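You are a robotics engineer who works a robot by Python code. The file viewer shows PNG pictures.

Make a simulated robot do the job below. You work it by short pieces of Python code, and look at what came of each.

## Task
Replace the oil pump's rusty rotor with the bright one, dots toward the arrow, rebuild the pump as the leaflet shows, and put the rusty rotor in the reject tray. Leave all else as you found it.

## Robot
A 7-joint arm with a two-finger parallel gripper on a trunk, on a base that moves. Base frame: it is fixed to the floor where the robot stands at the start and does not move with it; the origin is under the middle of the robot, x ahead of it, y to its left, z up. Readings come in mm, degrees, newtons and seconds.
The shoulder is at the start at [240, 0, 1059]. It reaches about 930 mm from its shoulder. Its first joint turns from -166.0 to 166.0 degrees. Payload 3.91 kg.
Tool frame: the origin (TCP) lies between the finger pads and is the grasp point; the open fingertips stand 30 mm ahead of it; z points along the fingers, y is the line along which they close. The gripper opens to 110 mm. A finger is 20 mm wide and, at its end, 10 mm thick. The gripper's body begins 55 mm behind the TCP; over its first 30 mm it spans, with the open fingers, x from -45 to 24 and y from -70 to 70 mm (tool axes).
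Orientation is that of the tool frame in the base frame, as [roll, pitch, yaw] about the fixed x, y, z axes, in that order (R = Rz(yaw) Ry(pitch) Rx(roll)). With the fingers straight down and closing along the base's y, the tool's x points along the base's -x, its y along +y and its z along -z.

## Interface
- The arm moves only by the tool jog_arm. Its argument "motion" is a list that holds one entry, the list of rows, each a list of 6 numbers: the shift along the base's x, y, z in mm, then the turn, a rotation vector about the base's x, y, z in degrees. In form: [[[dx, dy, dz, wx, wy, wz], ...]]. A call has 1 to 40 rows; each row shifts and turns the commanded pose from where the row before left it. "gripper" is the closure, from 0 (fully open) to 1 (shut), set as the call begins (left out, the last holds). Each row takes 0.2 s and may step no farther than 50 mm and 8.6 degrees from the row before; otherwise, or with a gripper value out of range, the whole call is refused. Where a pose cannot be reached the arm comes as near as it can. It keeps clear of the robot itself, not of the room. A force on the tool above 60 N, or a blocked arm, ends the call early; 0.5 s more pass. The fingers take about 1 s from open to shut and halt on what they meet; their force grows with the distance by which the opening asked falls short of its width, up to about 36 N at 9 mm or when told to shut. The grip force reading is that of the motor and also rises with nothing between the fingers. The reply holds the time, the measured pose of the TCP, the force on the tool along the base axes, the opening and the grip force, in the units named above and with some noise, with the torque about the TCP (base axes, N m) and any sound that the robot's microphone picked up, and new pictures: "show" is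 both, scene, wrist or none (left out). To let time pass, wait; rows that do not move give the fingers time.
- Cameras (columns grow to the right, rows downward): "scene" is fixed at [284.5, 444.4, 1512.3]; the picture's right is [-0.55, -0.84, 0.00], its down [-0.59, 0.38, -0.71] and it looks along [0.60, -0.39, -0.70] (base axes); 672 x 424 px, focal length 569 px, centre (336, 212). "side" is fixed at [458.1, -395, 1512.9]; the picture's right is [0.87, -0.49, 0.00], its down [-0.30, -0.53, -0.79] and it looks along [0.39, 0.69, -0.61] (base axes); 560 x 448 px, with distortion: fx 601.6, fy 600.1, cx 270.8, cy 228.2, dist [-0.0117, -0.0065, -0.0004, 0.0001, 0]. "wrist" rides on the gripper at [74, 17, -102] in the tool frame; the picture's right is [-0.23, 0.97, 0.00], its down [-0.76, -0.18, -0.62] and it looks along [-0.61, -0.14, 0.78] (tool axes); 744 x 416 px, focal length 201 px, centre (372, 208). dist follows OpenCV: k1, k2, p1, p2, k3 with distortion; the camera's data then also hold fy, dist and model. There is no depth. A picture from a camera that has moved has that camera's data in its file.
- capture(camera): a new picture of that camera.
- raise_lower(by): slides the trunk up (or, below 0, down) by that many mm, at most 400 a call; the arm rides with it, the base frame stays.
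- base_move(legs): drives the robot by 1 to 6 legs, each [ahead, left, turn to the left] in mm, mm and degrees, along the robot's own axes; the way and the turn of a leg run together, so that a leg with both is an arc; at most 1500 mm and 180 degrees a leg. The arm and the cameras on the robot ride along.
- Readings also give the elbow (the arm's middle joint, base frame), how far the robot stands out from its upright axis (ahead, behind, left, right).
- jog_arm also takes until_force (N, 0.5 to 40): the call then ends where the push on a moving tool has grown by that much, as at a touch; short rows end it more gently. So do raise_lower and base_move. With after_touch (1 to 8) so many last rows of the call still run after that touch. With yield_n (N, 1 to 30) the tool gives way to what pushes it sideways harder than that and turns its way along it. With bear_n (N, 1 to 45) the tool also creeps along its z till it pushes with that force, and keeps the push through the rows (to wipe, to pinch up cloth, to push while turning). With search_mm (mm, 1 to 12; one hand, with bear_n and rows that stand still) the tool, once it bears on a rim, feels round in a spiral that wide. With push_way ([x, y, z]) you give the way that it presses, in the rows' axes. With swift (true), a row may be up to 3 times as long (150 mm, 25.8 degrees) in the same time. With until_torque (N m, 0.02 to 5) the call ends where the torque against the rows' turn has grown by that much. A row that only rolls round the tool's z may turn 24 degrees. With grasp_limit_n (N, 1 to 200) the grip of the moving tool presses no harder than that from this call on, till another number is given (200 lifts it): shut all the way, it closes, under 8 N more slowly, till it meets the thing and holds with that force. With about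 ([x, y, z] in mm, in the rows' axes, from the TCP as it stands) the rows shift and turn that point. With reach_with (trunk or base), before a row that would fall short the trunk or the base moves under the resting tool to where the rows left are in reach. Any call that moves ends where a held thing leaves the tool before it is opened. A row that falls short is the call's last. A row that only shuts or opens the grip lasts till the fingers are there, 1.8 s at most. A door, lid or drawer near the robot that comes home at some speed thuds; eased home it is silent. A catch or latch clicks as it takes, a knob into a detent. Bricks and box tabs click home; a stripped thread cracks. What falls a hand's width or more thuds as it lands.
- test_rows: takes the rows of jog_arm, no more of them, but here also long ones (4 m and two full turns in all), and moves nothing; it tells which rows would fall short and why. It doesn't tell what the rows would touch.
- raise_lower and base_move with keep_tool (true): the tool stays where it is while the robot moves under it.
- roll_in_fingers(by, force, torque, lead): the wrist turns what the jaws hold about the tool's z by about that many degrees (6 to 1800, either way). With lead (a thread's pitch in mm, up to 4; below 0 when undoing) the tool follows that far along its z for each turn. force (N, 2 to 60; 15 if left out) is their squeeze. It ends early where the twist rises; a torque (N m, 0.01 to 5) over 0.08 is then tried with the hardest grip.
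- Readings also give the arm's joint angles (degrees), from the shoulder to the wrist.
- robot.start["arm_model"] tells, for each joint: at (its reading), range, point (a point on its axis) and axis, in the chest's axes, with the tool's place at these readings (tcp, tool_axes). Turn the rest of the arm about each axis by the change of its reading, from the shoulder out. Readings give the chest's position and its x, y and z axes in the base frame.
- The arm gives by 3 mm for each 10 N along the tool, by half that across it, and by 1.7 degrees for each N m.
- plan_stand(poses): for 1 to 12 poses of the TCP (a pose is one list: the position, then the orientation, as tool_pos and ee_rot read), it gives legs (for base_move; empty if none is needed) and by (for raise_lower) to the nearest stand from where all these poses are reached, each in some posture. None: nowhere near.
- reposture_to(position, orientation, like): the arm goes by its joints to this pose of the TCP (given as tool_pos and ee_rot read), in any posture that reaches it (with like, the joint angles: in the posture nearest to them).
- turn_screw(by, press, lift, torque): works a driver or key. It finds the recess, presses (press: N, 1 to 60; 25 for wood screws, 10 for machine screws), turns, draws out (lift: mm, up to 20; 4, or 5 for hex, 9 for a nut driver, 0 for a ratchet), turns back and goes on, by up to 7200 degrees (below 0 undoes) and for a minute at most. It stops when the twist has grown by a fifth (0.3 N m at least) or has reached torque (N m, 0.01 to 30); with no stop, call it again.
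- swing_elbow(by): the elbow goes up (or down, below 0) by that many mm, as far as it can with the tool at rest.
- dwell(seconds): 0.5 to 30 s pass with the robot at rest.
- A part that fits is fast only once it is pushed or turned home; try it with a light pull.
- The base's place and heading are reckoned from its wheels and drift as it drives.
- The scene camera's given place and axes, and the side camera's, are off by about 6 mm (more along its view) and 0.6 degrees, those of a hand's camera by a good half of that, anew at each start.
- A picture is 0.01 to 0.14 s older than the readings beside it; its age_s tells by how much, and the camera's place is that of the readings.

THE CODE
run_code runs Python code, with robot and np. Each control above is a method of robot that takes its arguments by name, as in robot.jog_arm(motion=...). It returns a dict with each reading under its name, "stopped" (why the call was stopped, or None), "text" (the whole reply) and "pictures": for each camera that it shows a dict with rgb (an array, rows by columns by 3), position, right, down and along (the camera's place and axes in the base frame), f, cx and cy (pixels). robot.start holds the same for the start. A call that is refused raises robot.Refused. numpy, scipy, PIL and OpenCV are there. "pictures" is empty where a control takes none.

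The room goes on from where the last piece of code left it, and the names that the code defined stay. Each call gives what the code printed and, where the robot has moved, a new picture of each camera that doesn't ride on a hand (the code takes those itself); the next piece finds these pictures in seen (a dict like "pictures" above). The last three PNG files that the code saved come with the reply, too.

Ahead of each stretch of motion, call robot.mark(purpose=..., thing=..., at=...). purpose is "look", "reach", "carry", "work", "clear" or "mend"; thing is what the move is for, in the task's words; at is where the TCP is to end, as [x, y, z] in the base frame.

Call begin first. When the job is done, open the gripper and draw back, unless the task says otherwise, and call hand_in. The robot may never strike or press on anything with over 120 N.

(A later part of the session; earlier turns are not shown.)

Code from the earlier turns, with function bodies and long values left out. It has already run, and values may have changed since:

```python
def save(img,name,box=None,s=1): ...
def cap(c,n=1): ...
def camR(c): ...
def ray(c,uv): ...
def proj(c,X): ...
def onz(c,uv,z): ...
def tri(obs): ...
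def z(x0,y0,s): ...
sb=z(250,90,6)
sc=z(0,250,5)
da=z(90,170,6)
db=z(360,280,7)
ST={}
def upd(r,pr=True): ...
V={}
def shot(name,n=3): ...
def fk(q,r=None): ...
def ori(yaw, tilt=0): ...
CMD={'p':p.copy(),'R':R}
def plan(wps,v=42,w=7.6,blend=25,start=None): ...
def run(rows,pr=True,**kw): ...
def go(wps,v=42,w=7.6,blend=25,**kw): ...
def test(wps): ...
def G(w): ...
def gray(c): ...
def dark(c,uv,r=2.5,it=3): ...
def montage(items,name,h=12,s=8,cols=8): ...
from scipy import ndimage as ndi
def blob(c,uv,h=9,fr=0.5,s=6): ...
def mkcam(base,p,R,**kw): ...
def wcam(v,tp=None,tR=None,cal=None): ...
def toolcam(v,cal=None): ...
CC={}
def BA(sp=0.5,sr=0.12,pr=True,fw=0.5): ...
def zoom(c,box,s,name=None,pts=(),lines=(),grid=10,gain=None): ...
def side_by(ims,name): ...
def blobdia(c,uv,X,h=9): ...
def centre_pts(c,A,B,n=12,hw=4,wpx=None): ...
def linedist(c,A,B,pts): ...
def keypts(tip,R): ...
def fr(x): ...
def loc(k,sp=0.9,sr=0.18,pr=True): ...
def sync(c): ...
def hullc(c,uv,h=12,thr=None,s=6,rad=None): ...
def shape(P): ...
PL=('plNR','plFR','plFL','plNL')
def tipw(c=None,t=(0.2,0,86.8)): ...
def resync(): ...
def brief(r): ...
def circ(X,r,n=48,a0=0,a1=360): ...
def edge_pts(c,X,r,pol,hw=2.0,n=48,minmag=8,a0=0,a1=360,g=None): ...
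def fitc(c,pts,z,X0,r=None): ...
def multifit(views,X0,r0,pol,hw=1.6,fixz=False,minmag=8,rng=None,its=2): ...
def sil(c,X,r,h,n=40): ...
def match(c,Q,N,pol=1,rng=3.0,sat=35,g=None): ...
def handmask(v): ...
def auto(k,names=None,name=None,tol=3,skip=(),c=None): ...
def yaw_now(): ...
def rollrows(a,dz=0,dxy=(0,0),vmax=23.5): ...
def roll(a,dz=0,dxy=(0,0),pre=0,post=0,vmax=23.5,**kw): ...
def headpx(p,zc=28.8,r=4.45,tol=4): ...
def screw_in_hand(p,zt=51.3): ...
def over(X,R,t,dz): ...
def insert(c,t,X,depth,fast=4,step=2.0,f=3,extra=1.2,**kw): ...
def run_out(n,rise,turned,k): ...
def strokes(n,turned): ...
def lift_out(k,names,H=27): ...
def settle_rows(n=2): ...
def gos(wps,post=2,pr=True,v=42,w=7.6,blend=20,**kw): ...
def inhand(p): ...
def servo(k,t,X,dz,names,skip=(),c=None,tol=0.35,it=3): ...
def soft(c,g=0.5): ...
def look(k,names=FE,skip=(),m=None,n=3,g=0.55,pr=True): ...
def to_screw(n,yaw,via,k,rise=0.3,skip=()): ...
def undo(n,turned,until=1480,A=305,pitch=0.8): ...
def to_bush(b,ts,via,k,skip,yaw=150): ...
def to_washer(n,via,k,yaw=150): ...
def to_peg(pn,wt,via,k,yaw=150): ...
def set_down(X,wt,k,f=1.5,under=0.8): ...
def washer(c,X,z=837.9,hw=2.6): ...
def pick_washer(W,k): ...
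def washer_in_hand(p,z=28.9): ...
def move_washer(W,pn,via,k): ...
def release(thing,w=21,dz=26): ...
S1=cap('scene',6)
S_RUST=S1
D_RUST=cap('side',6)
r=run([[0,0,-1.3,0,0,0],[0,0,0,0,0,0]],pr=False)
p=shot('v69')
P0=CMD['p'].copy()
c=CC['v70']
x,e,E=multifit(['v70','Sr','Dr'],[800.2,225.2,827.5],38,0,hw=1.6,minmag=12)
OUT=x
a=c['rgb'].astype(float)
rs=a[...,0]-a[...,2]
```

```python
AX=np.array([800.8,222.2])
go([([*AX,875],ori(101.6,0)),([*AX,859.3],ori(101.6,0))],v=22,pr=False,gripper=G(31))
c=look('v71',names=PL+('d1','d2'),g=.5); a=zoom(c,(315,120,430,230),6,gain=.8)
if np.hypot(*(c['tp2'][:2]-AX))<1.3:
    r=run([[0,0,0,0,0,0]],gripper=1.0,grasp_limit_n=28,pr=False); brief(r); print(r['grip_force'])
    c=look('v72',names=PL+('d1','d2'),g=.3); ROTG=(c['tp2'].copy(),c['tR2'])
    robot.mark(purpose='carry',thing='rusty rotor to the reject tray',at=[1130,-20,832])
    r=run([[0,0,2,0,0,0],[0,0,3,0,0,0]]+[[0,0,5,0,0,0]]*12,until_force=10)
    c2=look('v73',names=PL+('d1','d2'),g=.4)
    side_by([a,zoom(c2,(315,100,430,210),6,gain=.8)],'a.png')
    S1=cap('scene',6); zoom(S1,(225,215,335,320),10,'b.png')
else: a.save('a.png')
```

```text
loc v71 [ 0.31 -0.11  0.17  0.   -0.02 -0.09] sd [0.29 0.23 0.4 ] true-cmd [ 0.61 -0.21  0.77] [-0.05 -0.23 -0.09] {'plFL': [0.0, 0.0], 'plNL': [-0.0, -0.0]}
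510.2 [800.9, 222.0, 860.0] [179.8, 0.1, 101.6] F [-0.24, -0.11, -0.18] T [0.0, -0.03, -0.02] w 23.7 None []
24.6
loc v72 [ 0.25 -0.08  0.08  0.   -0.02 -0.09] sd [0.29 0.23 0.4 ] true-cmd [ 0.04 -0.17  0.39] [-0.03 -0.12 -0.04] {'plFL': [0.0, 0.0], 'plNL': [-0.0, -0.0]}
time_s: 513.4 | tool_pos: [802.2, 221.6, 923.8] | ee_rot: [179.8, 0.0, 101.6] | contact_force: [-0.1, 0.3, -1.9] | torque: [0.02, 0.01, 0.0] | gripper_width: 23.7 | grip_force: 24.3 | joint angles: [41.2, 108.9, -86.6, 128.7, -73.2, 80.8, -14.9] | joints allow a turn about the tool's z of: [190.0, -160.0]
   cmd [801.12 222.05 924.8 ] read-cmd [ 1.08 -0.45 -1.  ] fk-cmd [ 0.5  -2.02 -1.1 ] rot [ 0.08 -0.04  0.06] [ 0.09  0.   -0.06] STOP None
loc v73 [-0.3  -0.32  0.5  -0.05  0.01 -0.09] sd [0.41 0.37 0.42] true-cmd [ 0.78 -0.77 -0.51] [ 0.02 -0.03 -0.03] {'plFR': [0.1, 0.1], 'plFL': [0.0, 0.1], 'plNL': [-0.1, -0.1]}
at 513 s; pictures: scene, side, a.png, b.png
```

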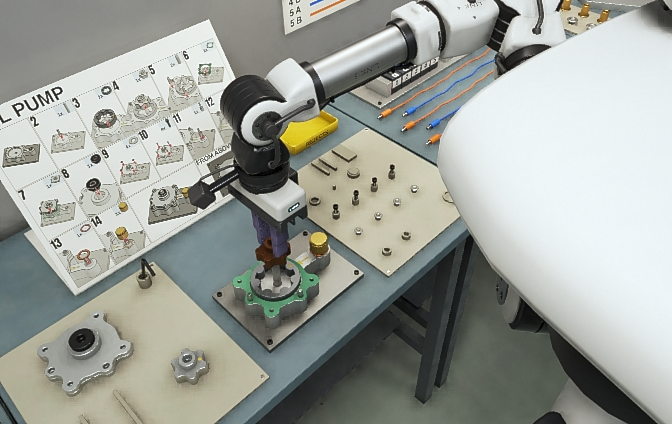

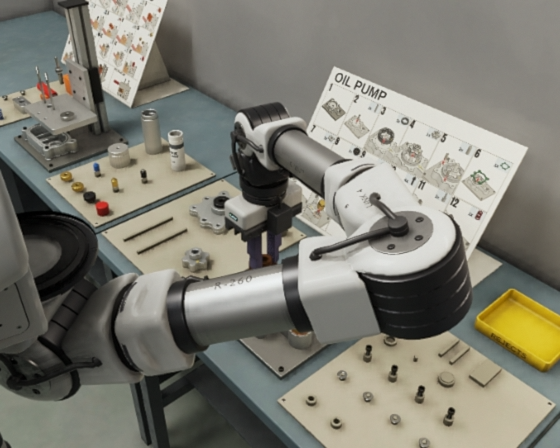

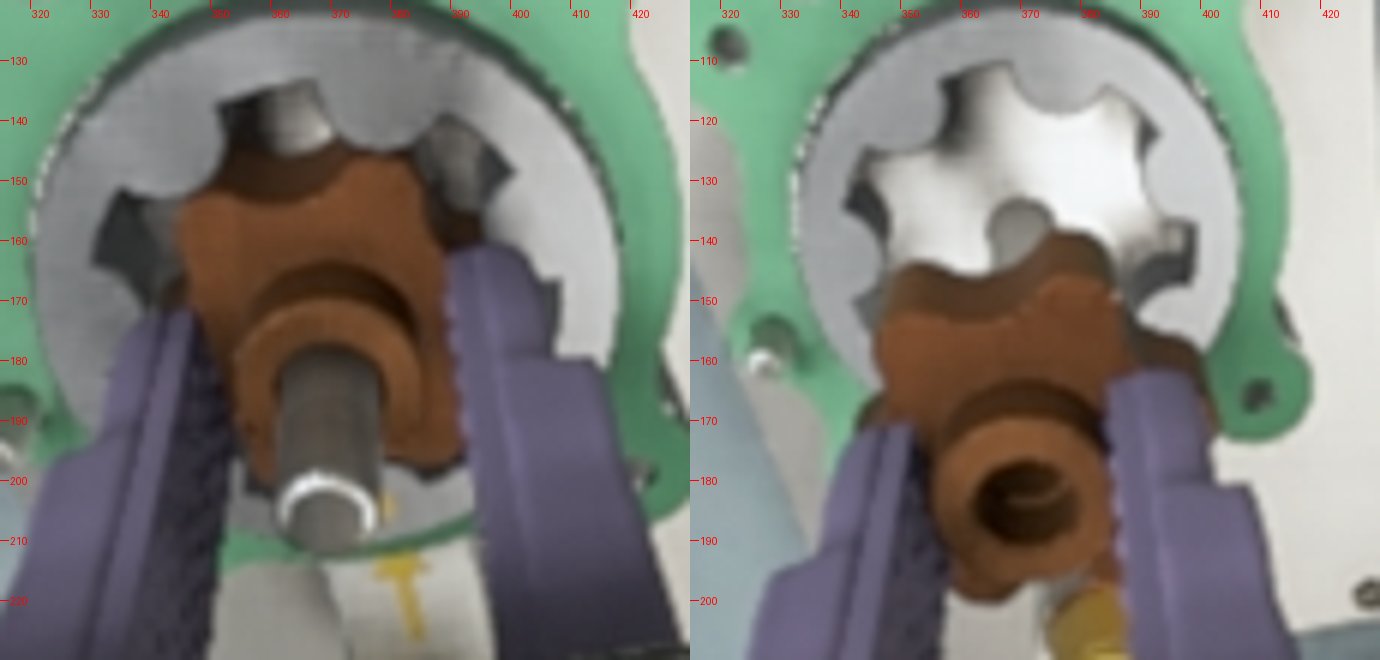

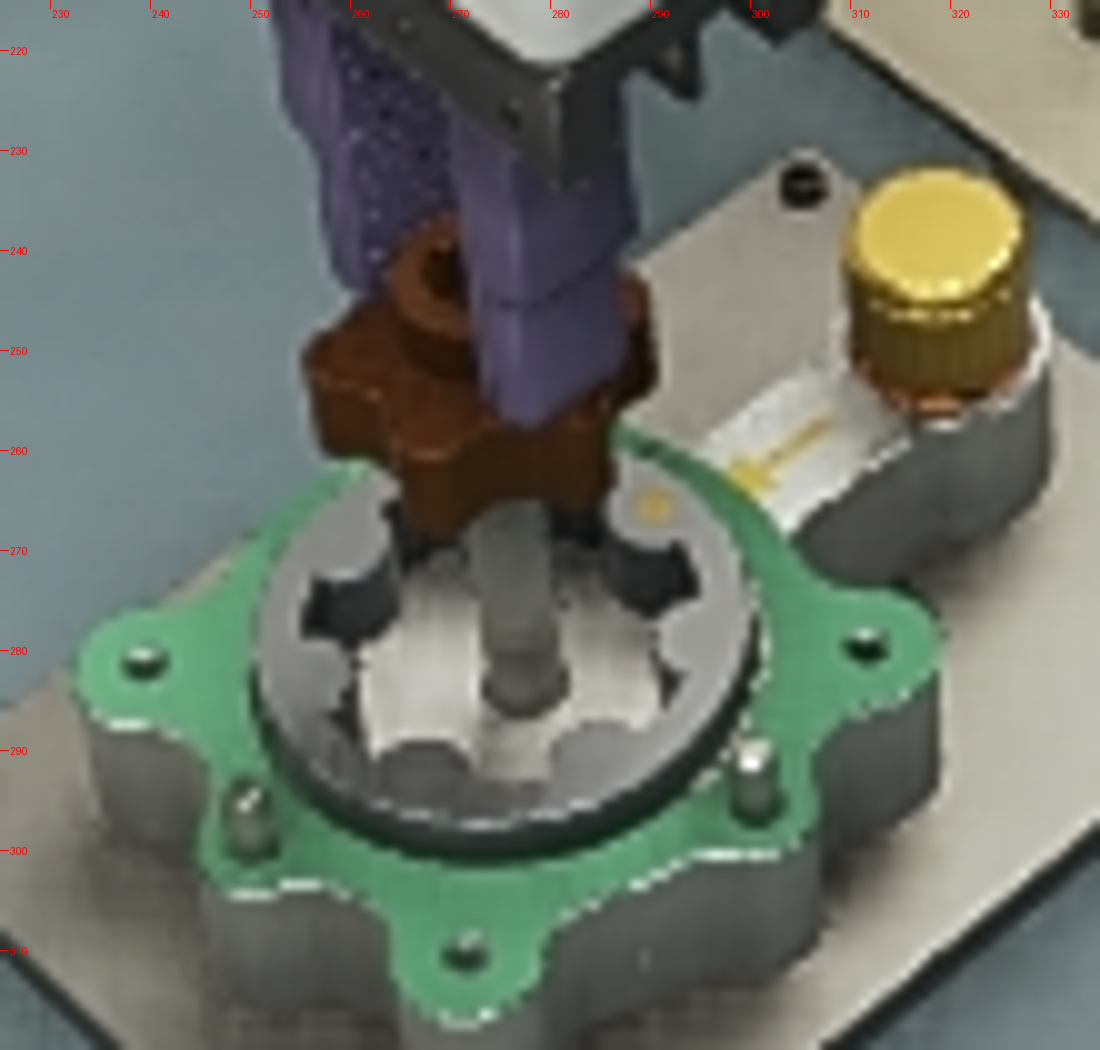

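```python
for n,obs in {'NL':[(CC['S'],sb(265,340)),(CC['D'],db(820,270)),(CC['v3'],(935/2,216/2))],'FL':[(CC['S'],sb(62,210)),(CC['D'],db(1062,62)),(CC['v3'],(1183/2,133/2))],'FR':[(CC['S'],sb(322,62)),(CC['v3'],(1311/2,405/2))],'NR':[(CC['S'],sb(527,180)),(CC['D'],db(1305,582))]}.items(): print(n,tri(obs))
TR=np.array([1140,-22.])
wps=[([830,190,928],ori(108,0)),([1010,-5,915],ori(150,0)),([*TR,900],ori(170,0)),([*TR,848],ori(170,0))]
t=test(wps+[([*TR,825],ori(170,0))])
if 'every' in t['text']:
    go(wps,blend=25,pr=False); brief(ST['r'])
    p=shot('v74'); save(p['rgb'],'a.png',None,2)
```

```text
NL (array([1087.79,   25.59,  804.33]), [0.4, 0.6, 0.8])
FL (array([1190.61,   46.96,  804.38]), [0.6, 0.4, 0.6])
FR (array([1215.2 ,  -73.68,  804.98]), [0.5, 0.5])
NR (array([1111.38,  -94.6 ,  805.35]), [0.6, 0.6])
every row is in reach
516.7 [1139.1, -23.0, 850.3] [-179.4, 0.0, 169.7] F [0.1, -0.4, -2.0] T [-0.02, 0.0, 0.0] w 23.7 None []
at 517 s; pictures: scene, side, a.png
```

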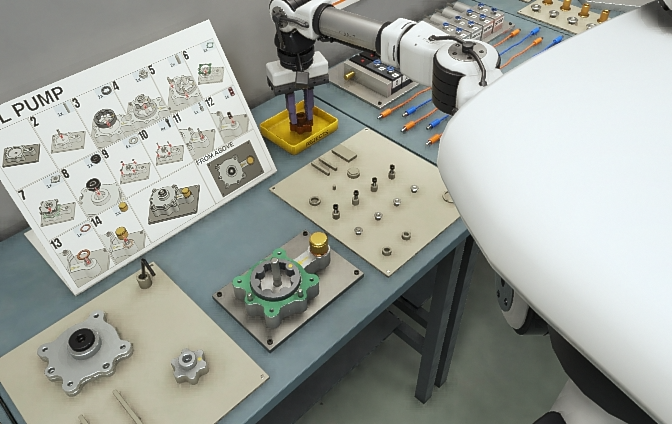

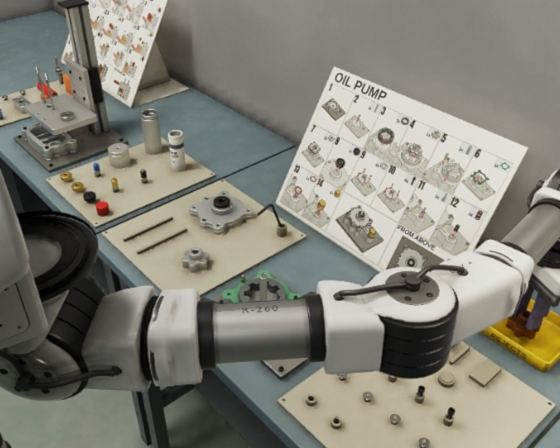

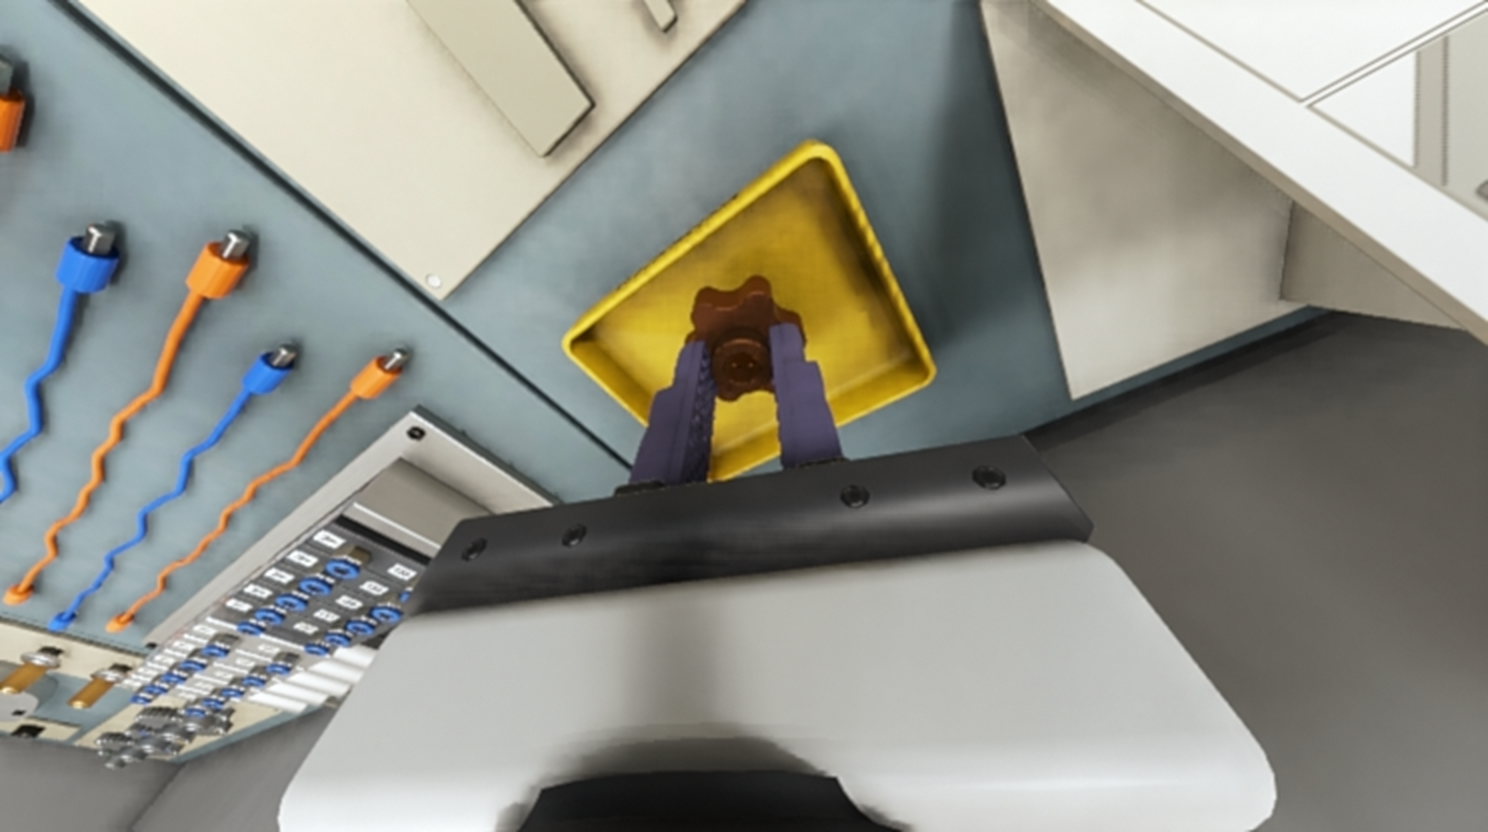

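```python
r=run([[0,0,-4,0,0,0]]*2+[[0,0,-2,0,0,0]]*9,until_force=3.5)
CMD['p'][2]=ST['p'][2]
r=run([[0,0,-1.0,0,0,0]],pr=False); brief(r)
robot.mark(purpose='clear',thing='rusty rotor',at=[1140,-22,900])
run([[0,0,0,0,0,0]],gripper=G(36),pr=False)
p=shot('v75'); zoom(p,(280,60,480,250),5,'b.png')
hole,e=tri([(CC['S'],sc(936,541)),(CC['D'],da(632,490)),(CC['v13'],(412/2,316/2))]); print(hole,e)
dot,e=tri([(CC['S'],sc(998,545)),(CC['D'],da(645,549)),(CC['v24'],(497/2,20/2))]); print(dot,e,np.degrees(np.arctan2(*(dot-hole)[1::-1])))
side_by([zoom(CC['v13'],(185,120,245,180),11),zoom(V['v68'],(130,125,230,205),8)],'a.png')
```

```text
time_s: 518.7 | tool_pos: [1140.1, -22.3, 832.9] | ee_rot: [-179.5, 0.0, 169.7] | contact_force: [-0.3, -0.1, 0.1] | torque: [0.05, -0.01, -0.01] | gripper_width: 23.7 | grip_force: 25.0 | joint angles: [32.9, 90.5, -94.9, 51.6, -86.9, 86.7, -151.4] | joints allow a turn about the tool's z of: [320.0, -20.0] | stopped in row 8: the force on the tool changed by as much as was asked; the commanded pose now lies on the row's line, as far along as the tool got
   cmd [1140.  -22.  822.] read-cmd [ 0.1 -0.3 10.9] fk-cmd [ 0.19 -2.61 10.35] rot [-0.49  0.09 -0.3 ] [-0.39  0.1  -0.16] STOP stopped in row 8: the force on the tool changed by as much as was asked; the commanded pose now lies on the row's line, as far along as the tool got
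519.0 [1140.1, -22.3, 832.9] [-179.5, -0.1, 169.7] F [0.4, -0.2, 0.9] T [0.06, 0.0, 0.0] w 23.7 None []
[753.09 390.21 815.77] [0.3, 0.2, 0.1]
[750.33 375.64 804.04] [0.5, 0.5, 0.4] -100.74991400711022
at 520 s; pictures: scene, side, b.png, a.png
```

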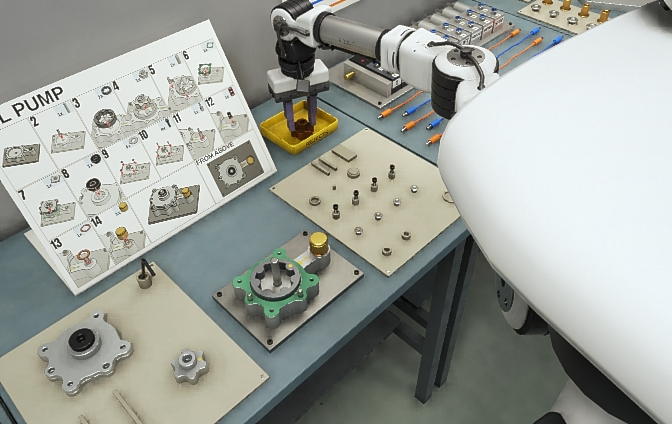

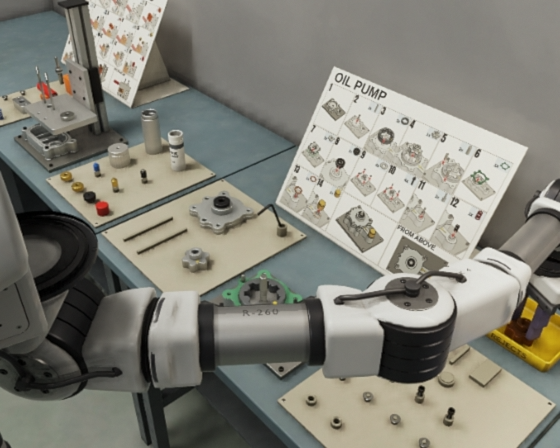

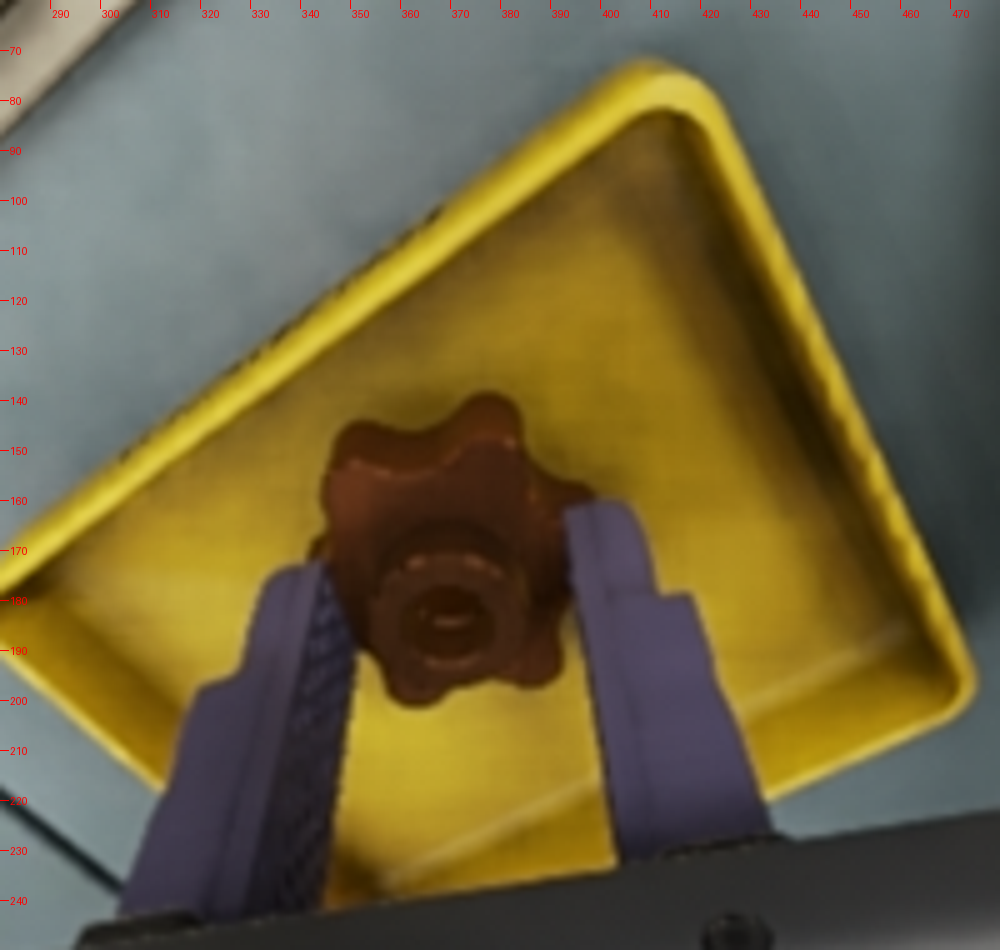

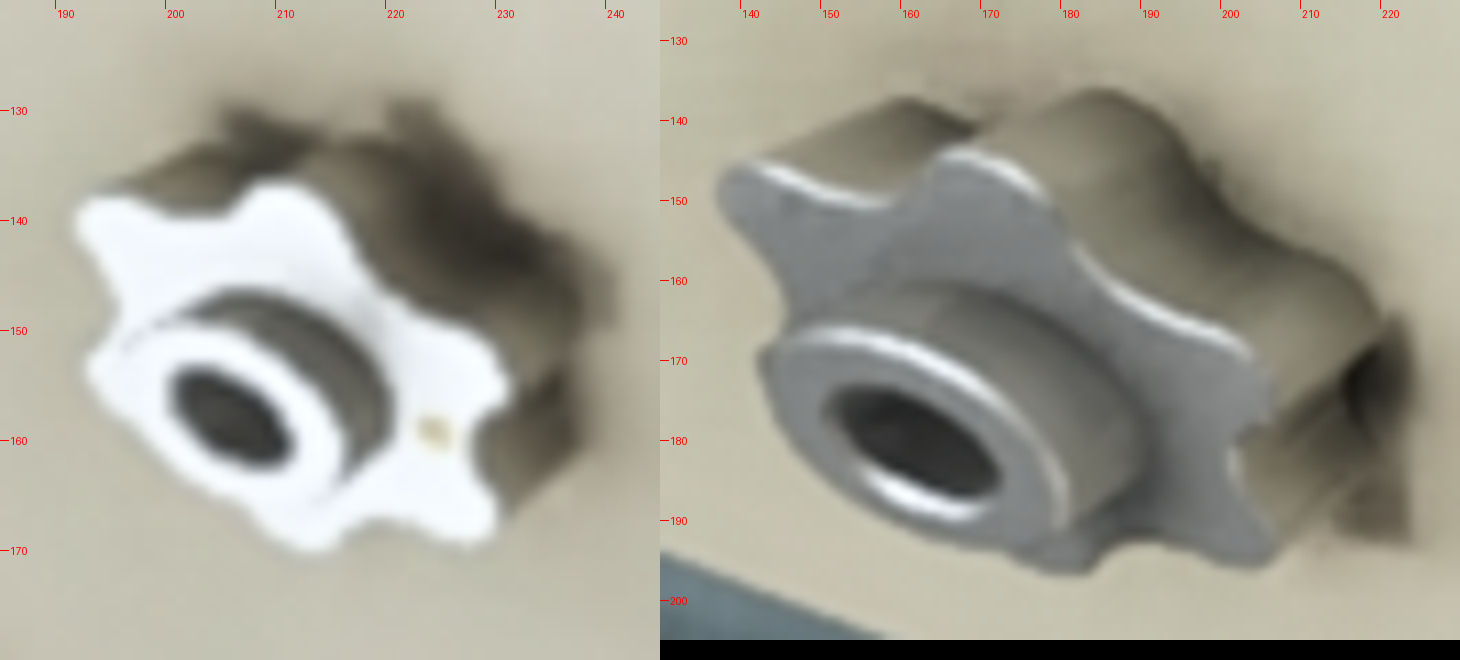

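```python
BR=np.array([753.1,390.2,815.8])
robot.mark(purpose='reach',thing='bright rotor',at=[753.1,390.2,836.3])
P0=CMD['p'].copy()
go([(P0+[0,0,50],None),([1030,20,915],ori(150,0)),([770,350,912],ori(86,0)),([*BR[:2],880],ori(79.3,0)),([*BR[:2],856],ori(79.3,0))],blend=25,pr=False,gripper=G(34)); brief(ST['r'])
c=look('v76',names=PL,g=.5,m='m.png'); save(c['rgb'],'a.png',None,2)
zoom(c,(325,115,420,215),9,'b.png',lines=[proj(c,circ(BR,12)),proj(c,circ(BR,6.3)),proj(c,circ(BR-[0,0,11.6],25.5))])
```

```text
523.9 [753.8, 388.3, 853.5] [-179.7, 0.0, 79.4] F [0.0, 1.3, 0.2] T [-0.01, 0.06, 0.0] w 34.7 None []
loc v76 [-0.08 -0.73  0.64 -0.07 -0.04 -0.05] sd [0.46 0.74 0.77] true-cmd [ 0.62 -2.63 -1.86] [-0.01  0.26  0.05] {'plFL': [0.0, 0.1]}
at 524 s; pictures: scene, side, m.png, a.png, b.png
```

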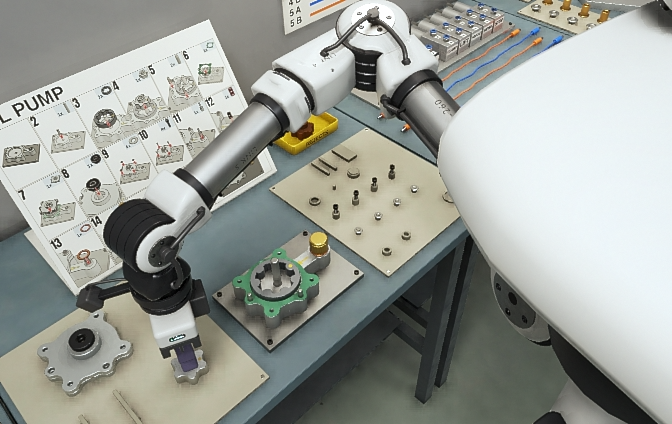

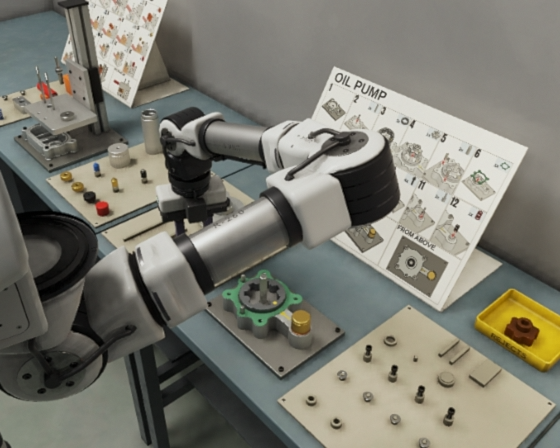

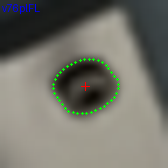

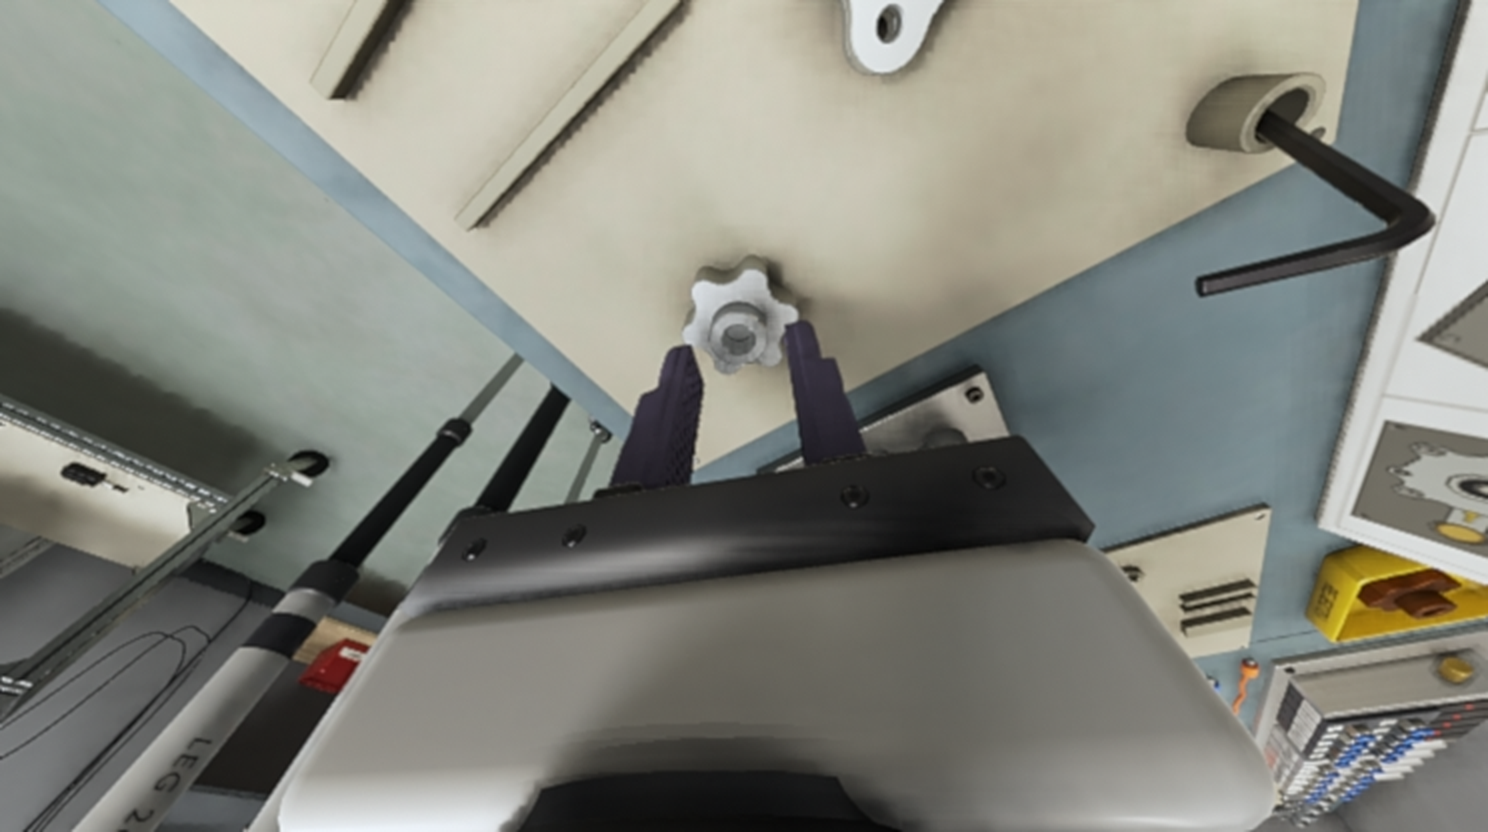

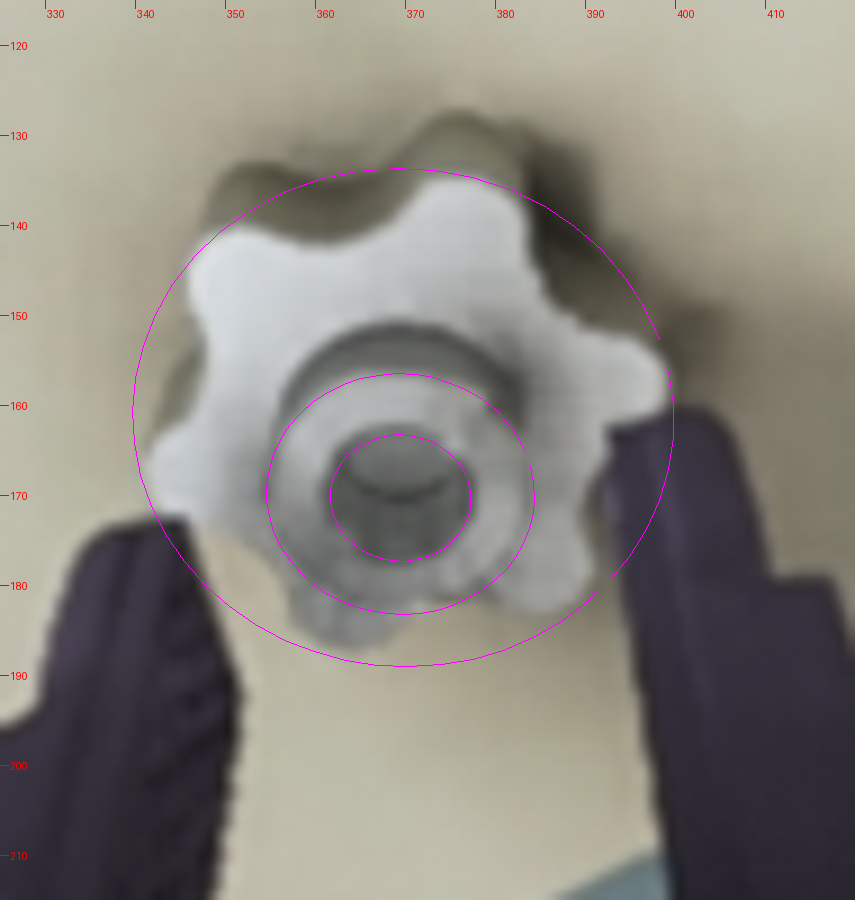

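```python
soft(c,0.5)
go([([*BR[:2],836.3],ori(79.3,0))],v=16,pr=False)
p=shot('v77')
def bore(p,z,X0=(0,0)):
    c=toolcam(p); Q,N=sil(c,[X0[0],X0[1],z],6.5,0,n=40); b,s=match(c,Q,N,pol=1,rng=4,sat=14); return onz(c,proj(c,[X0[0],X0[1],z])[0]+b,z),s,Q+b
X,s,Q=bore(p,20.5); print(X,s,ST['p'])
a=zoom(p,(325,130,420,215),8,pts=Q)
if np.hypot(*X[:2])<1.6:
    r=run([[0,0,0,0,0,0]],gripper=1.0,grasp_limit_n=32,pr=False); brief(r); print(r['grip_force'])
    p=shot('v78'); print(bore(p,20.5)[:2],bore(V['v73'],20.5)[:2])
    side_by([zoom(p,(325,130,420,215),8),zoom(V['v73'],(325,130,420,215),8,gain=.7)],'a.png')
else: a.save('a.png')
```

```text
[ 0.27 -0.59 20.5 ] 1.098625590928546 [754.5 390.9 836.8]
525.8 [754.1, 390.5, 836.9] [-179.7, 0.0, 79.4] F [0.0, 0.57, 0.27] T [-0.04, -0.01, -0.02] w 23.2 None []
32.8
(array([ 0.56,  0.28, 20.5 ]), np.float64(0.8589558266829982)) (array([ 0.5 ,  0.15, 20.5 ]), np.float64(1.013037728018586))
at 526 s; pictures: scene, side, a.png
```

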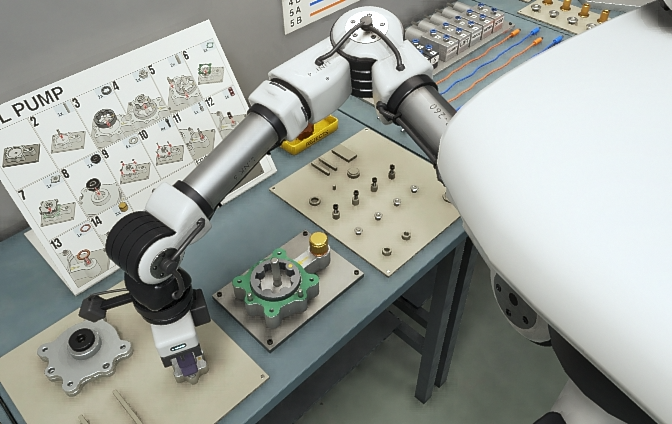

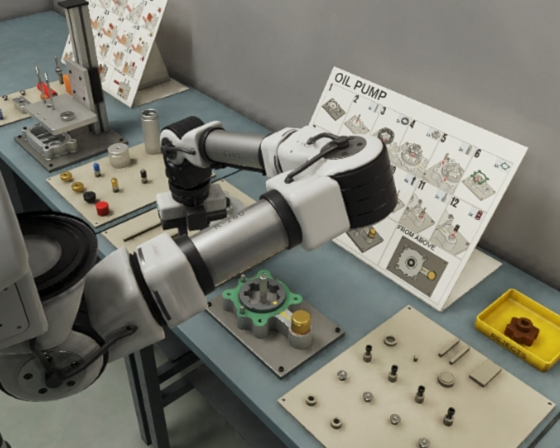

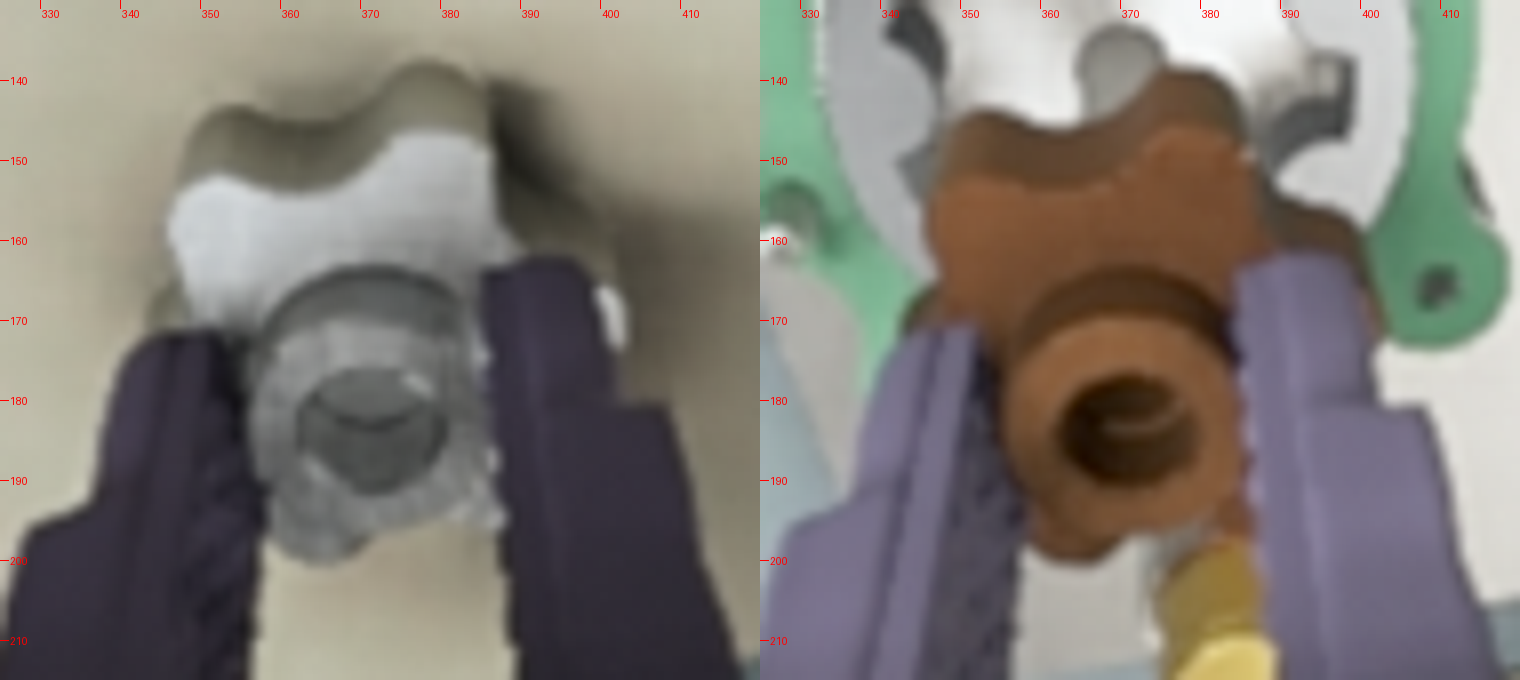

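```python
robot.mark(purpose='carry',thing='bright rotor into the pump',at=[*ROTG[0][:2],860])
P0=CMD['p'].copy(); print(ROTG[0],ROTG[1].as_euler('xyz',degrees=True))
RT=np.array([*ROTG[0][:2],0]); RR=ori(101.6,0)
go([(P0+[0,0,60],None),([780,300,932],ori(94,0)),(RT+[0,0,932],RR),(RT+[0,0,921],RR)],blend=22,pr=False); brief(ST['r'])
c=look('v79',names=PL+('d1','d2'),g=.65); print(c['tp2']-RT, c['tR2'].as_euler('xyz',degrees=True),bore(c,20.5)[:2])
S1=cap('scene',6); side_by([zoom(c,(315,100,430,210),6),zoom(S1,(235,220,325,305),8)],'a.png')
```

```text
[801.15 221.92 860.08] [179.78   0.1  101.51]
527.9 [801.3, 224.3, 922.0] [-179.9, 0.0, 101.7] F [0.4, -0.7, -2.2] T [0.0, -0.01, 0.0] w 23.2 None []
loc v79 [-0.09 -0.41 -0.46 -0.07 -0.01 -0.03] sd [0.41 0.37 0.42] true-cmd [0.06 1.96 0.54] [-0.09  0.09  0.07] {'plFR': [0.1, 0.0], 'plFL': [-0.1, 0.1], 'plNL': [0.1, -0.1]}
[  0.06   1.96 921.54] [-179.89    0.07  101.67] (array([ 0.7 ,  0.28, 20.5 ]), np.float64(1.3821947308835538))
at 528 s; pictures: scene, side, a.png
```

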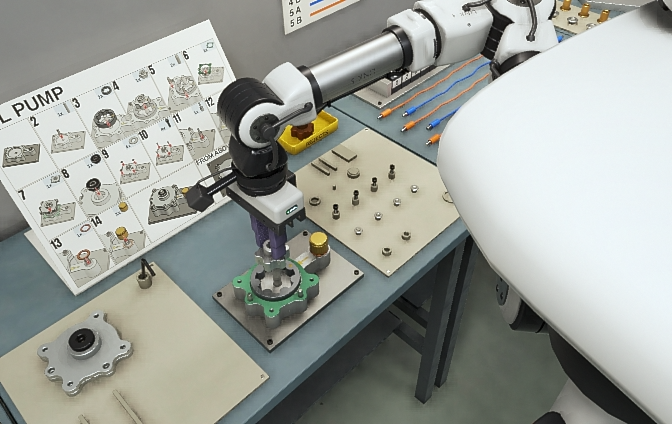

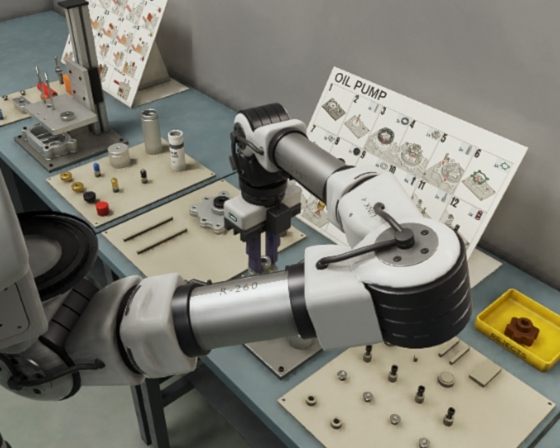

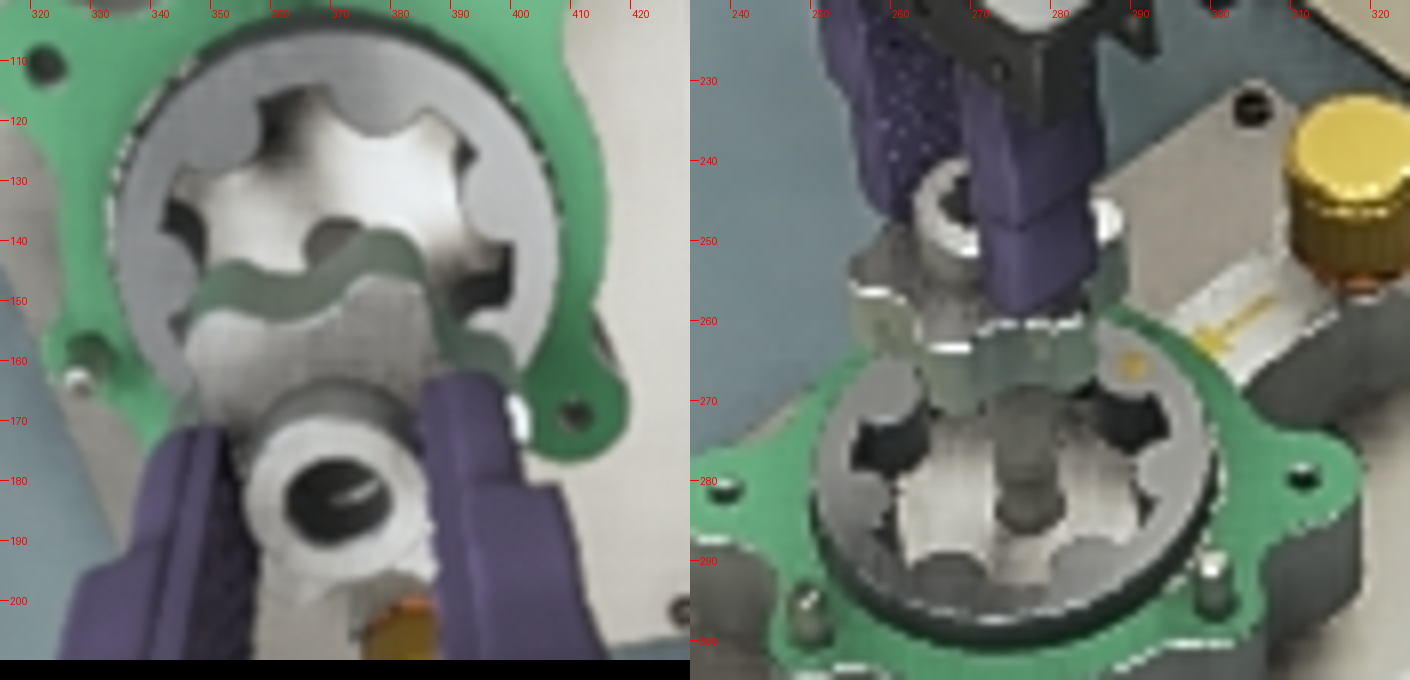

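```python
soft(c,0.4)
d=RT+[-0.1,-0.1,0]-CMD['p']
r=run([[d[0],d[1],-2,0,0,0]]+[[0,0,-2,0,0,0]]*5+[[0,0,-4.6,0,0,0]]*6,until_force=6)
p=shot('v80'); auto('v80',names=PL+('d1','d2')); c=loc('v80'); print(c['tp2']-RT)
S1=cap('scene',6); side_by([zoom(c,(315,100,430,210),6),zoom(S1,(235,220,325,305),8)],'a.png')
```

```text
time_s: 530.6 | tool_pos: [801.7, 222.1, 881.2] | ee_rot: [-179.9, -0.1, 101.6] | contact_force: [0.9, -0.9, -0.9] | torque: [0.02, 0.01, 0.0] | gripper_width: 23.2 | grip_force: 31.8 | joint angles: [40.0, 102.8, -91.3, 129.7, -80.8, 80.7, -12.9] | joints allow a turn about the tool's z of: [190.0, -160.0]
   cmd [801.05 221.82 881.82] read-cmd [ 0.65  0.28 -0.62] fk-cmd [ 0.28 -0.41  0.76] rot [ 0.15  0.05 -0.05] [ 0.25  0.03 -0.09] STOP None
loc v80 [ 0.03 -0.68  0.69 -0.07 -0.03  0.  ] sd [0.31 0.27 0.32] true-cmd [ 0.69 -0.41  0.06] [ 0.08  0.02 -0.05] {'plFR': [0.0, 0.1], 'plFL': [-0.0, 0.0], 'plNL': [-0.0, 0.0]}
[  0.59  -0.51 881.89]
at 531 s; pictures: scene, side, a.png
```

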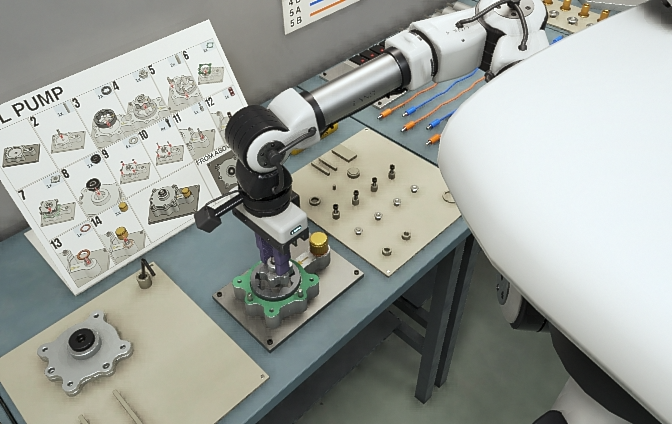

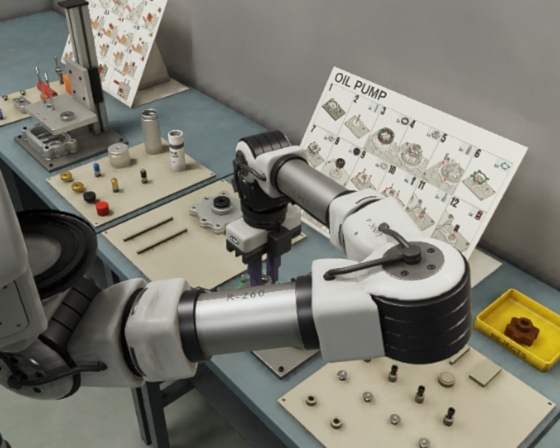

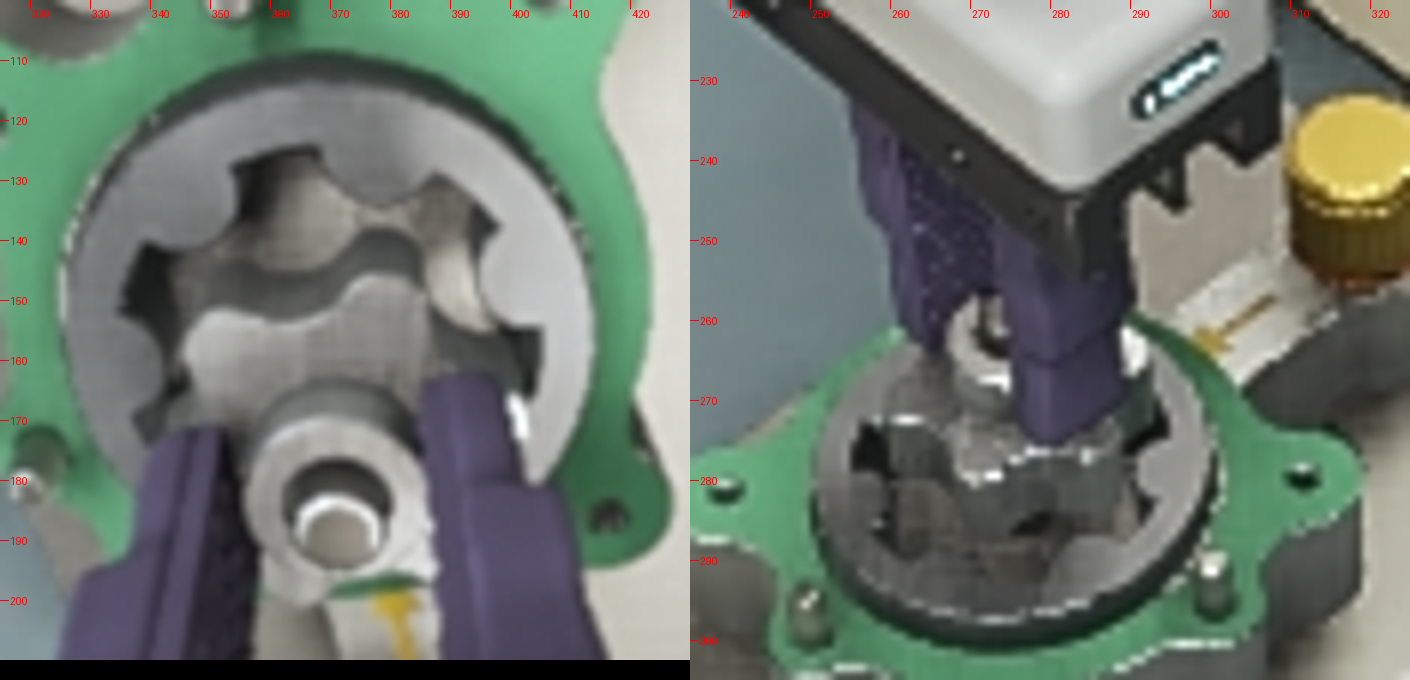

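```python
r=run([[-0.2,0.1,-2,0,0,0]]+[[0,0,-2,0,0,0]]*12,until_force=7)
p=shot('v81'); auto('v81',names=PL+('d1','d2')); c=loc('v81'); print(c['tp2']-ROTG[0])
side_by([zoom(c,(315,120,430,230),6),zoom(V['v72'],(315,120,430,230),6,gain=.8)],'a.png')
```

```text
time_s: 533.7 | tool_pos: [801.3, 222.5, 862.9] | ee_rot: [180.0, -0.1, 101.6] | contact_force: [0.3, 0.2, 0.6] | torque: [0.02, -0.01, -0.01] | gripper_width: 23.2 | grip_force: 32.1 | joint angles: [39.4, 101.6, -94.2, 130.0, -83.6, 79.3, -12.2] | joints allow a turn about the tool's z of: [190.0, -160.0] | stopped in row 13: the force on the tool changed by as much as was asked; the commanded pose now lies on the row's line, as far along as the tool got
   cmd [800.85 221.92 855.82] read-cmd [0.45 0.58 7.08] fk-cmd [-0.61 -0.32  6.77] rot [ 0.17 -0.05 -0.05] [ 0.16  0.02 -0.03] STOP stopped in row 13: the force on the tool changed by as much as was asked; the commanded pose now lies on the row's line, as far along as the tool got
loc v81 [-0.28 -0.65 -0.66 -0.06  0.   -0.  ] sd [0.3  0.24 0.41] true-cmd [ 0.18 -0.07  6.41] [ 0.11 -0.05 -0.06] {'plFL': [-0.1, 0.0], 'plNL': [0.0, -0.0]}
[-0.12 -0.07  2.16]
at 534 s; pictures: scene, side, a.png
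```

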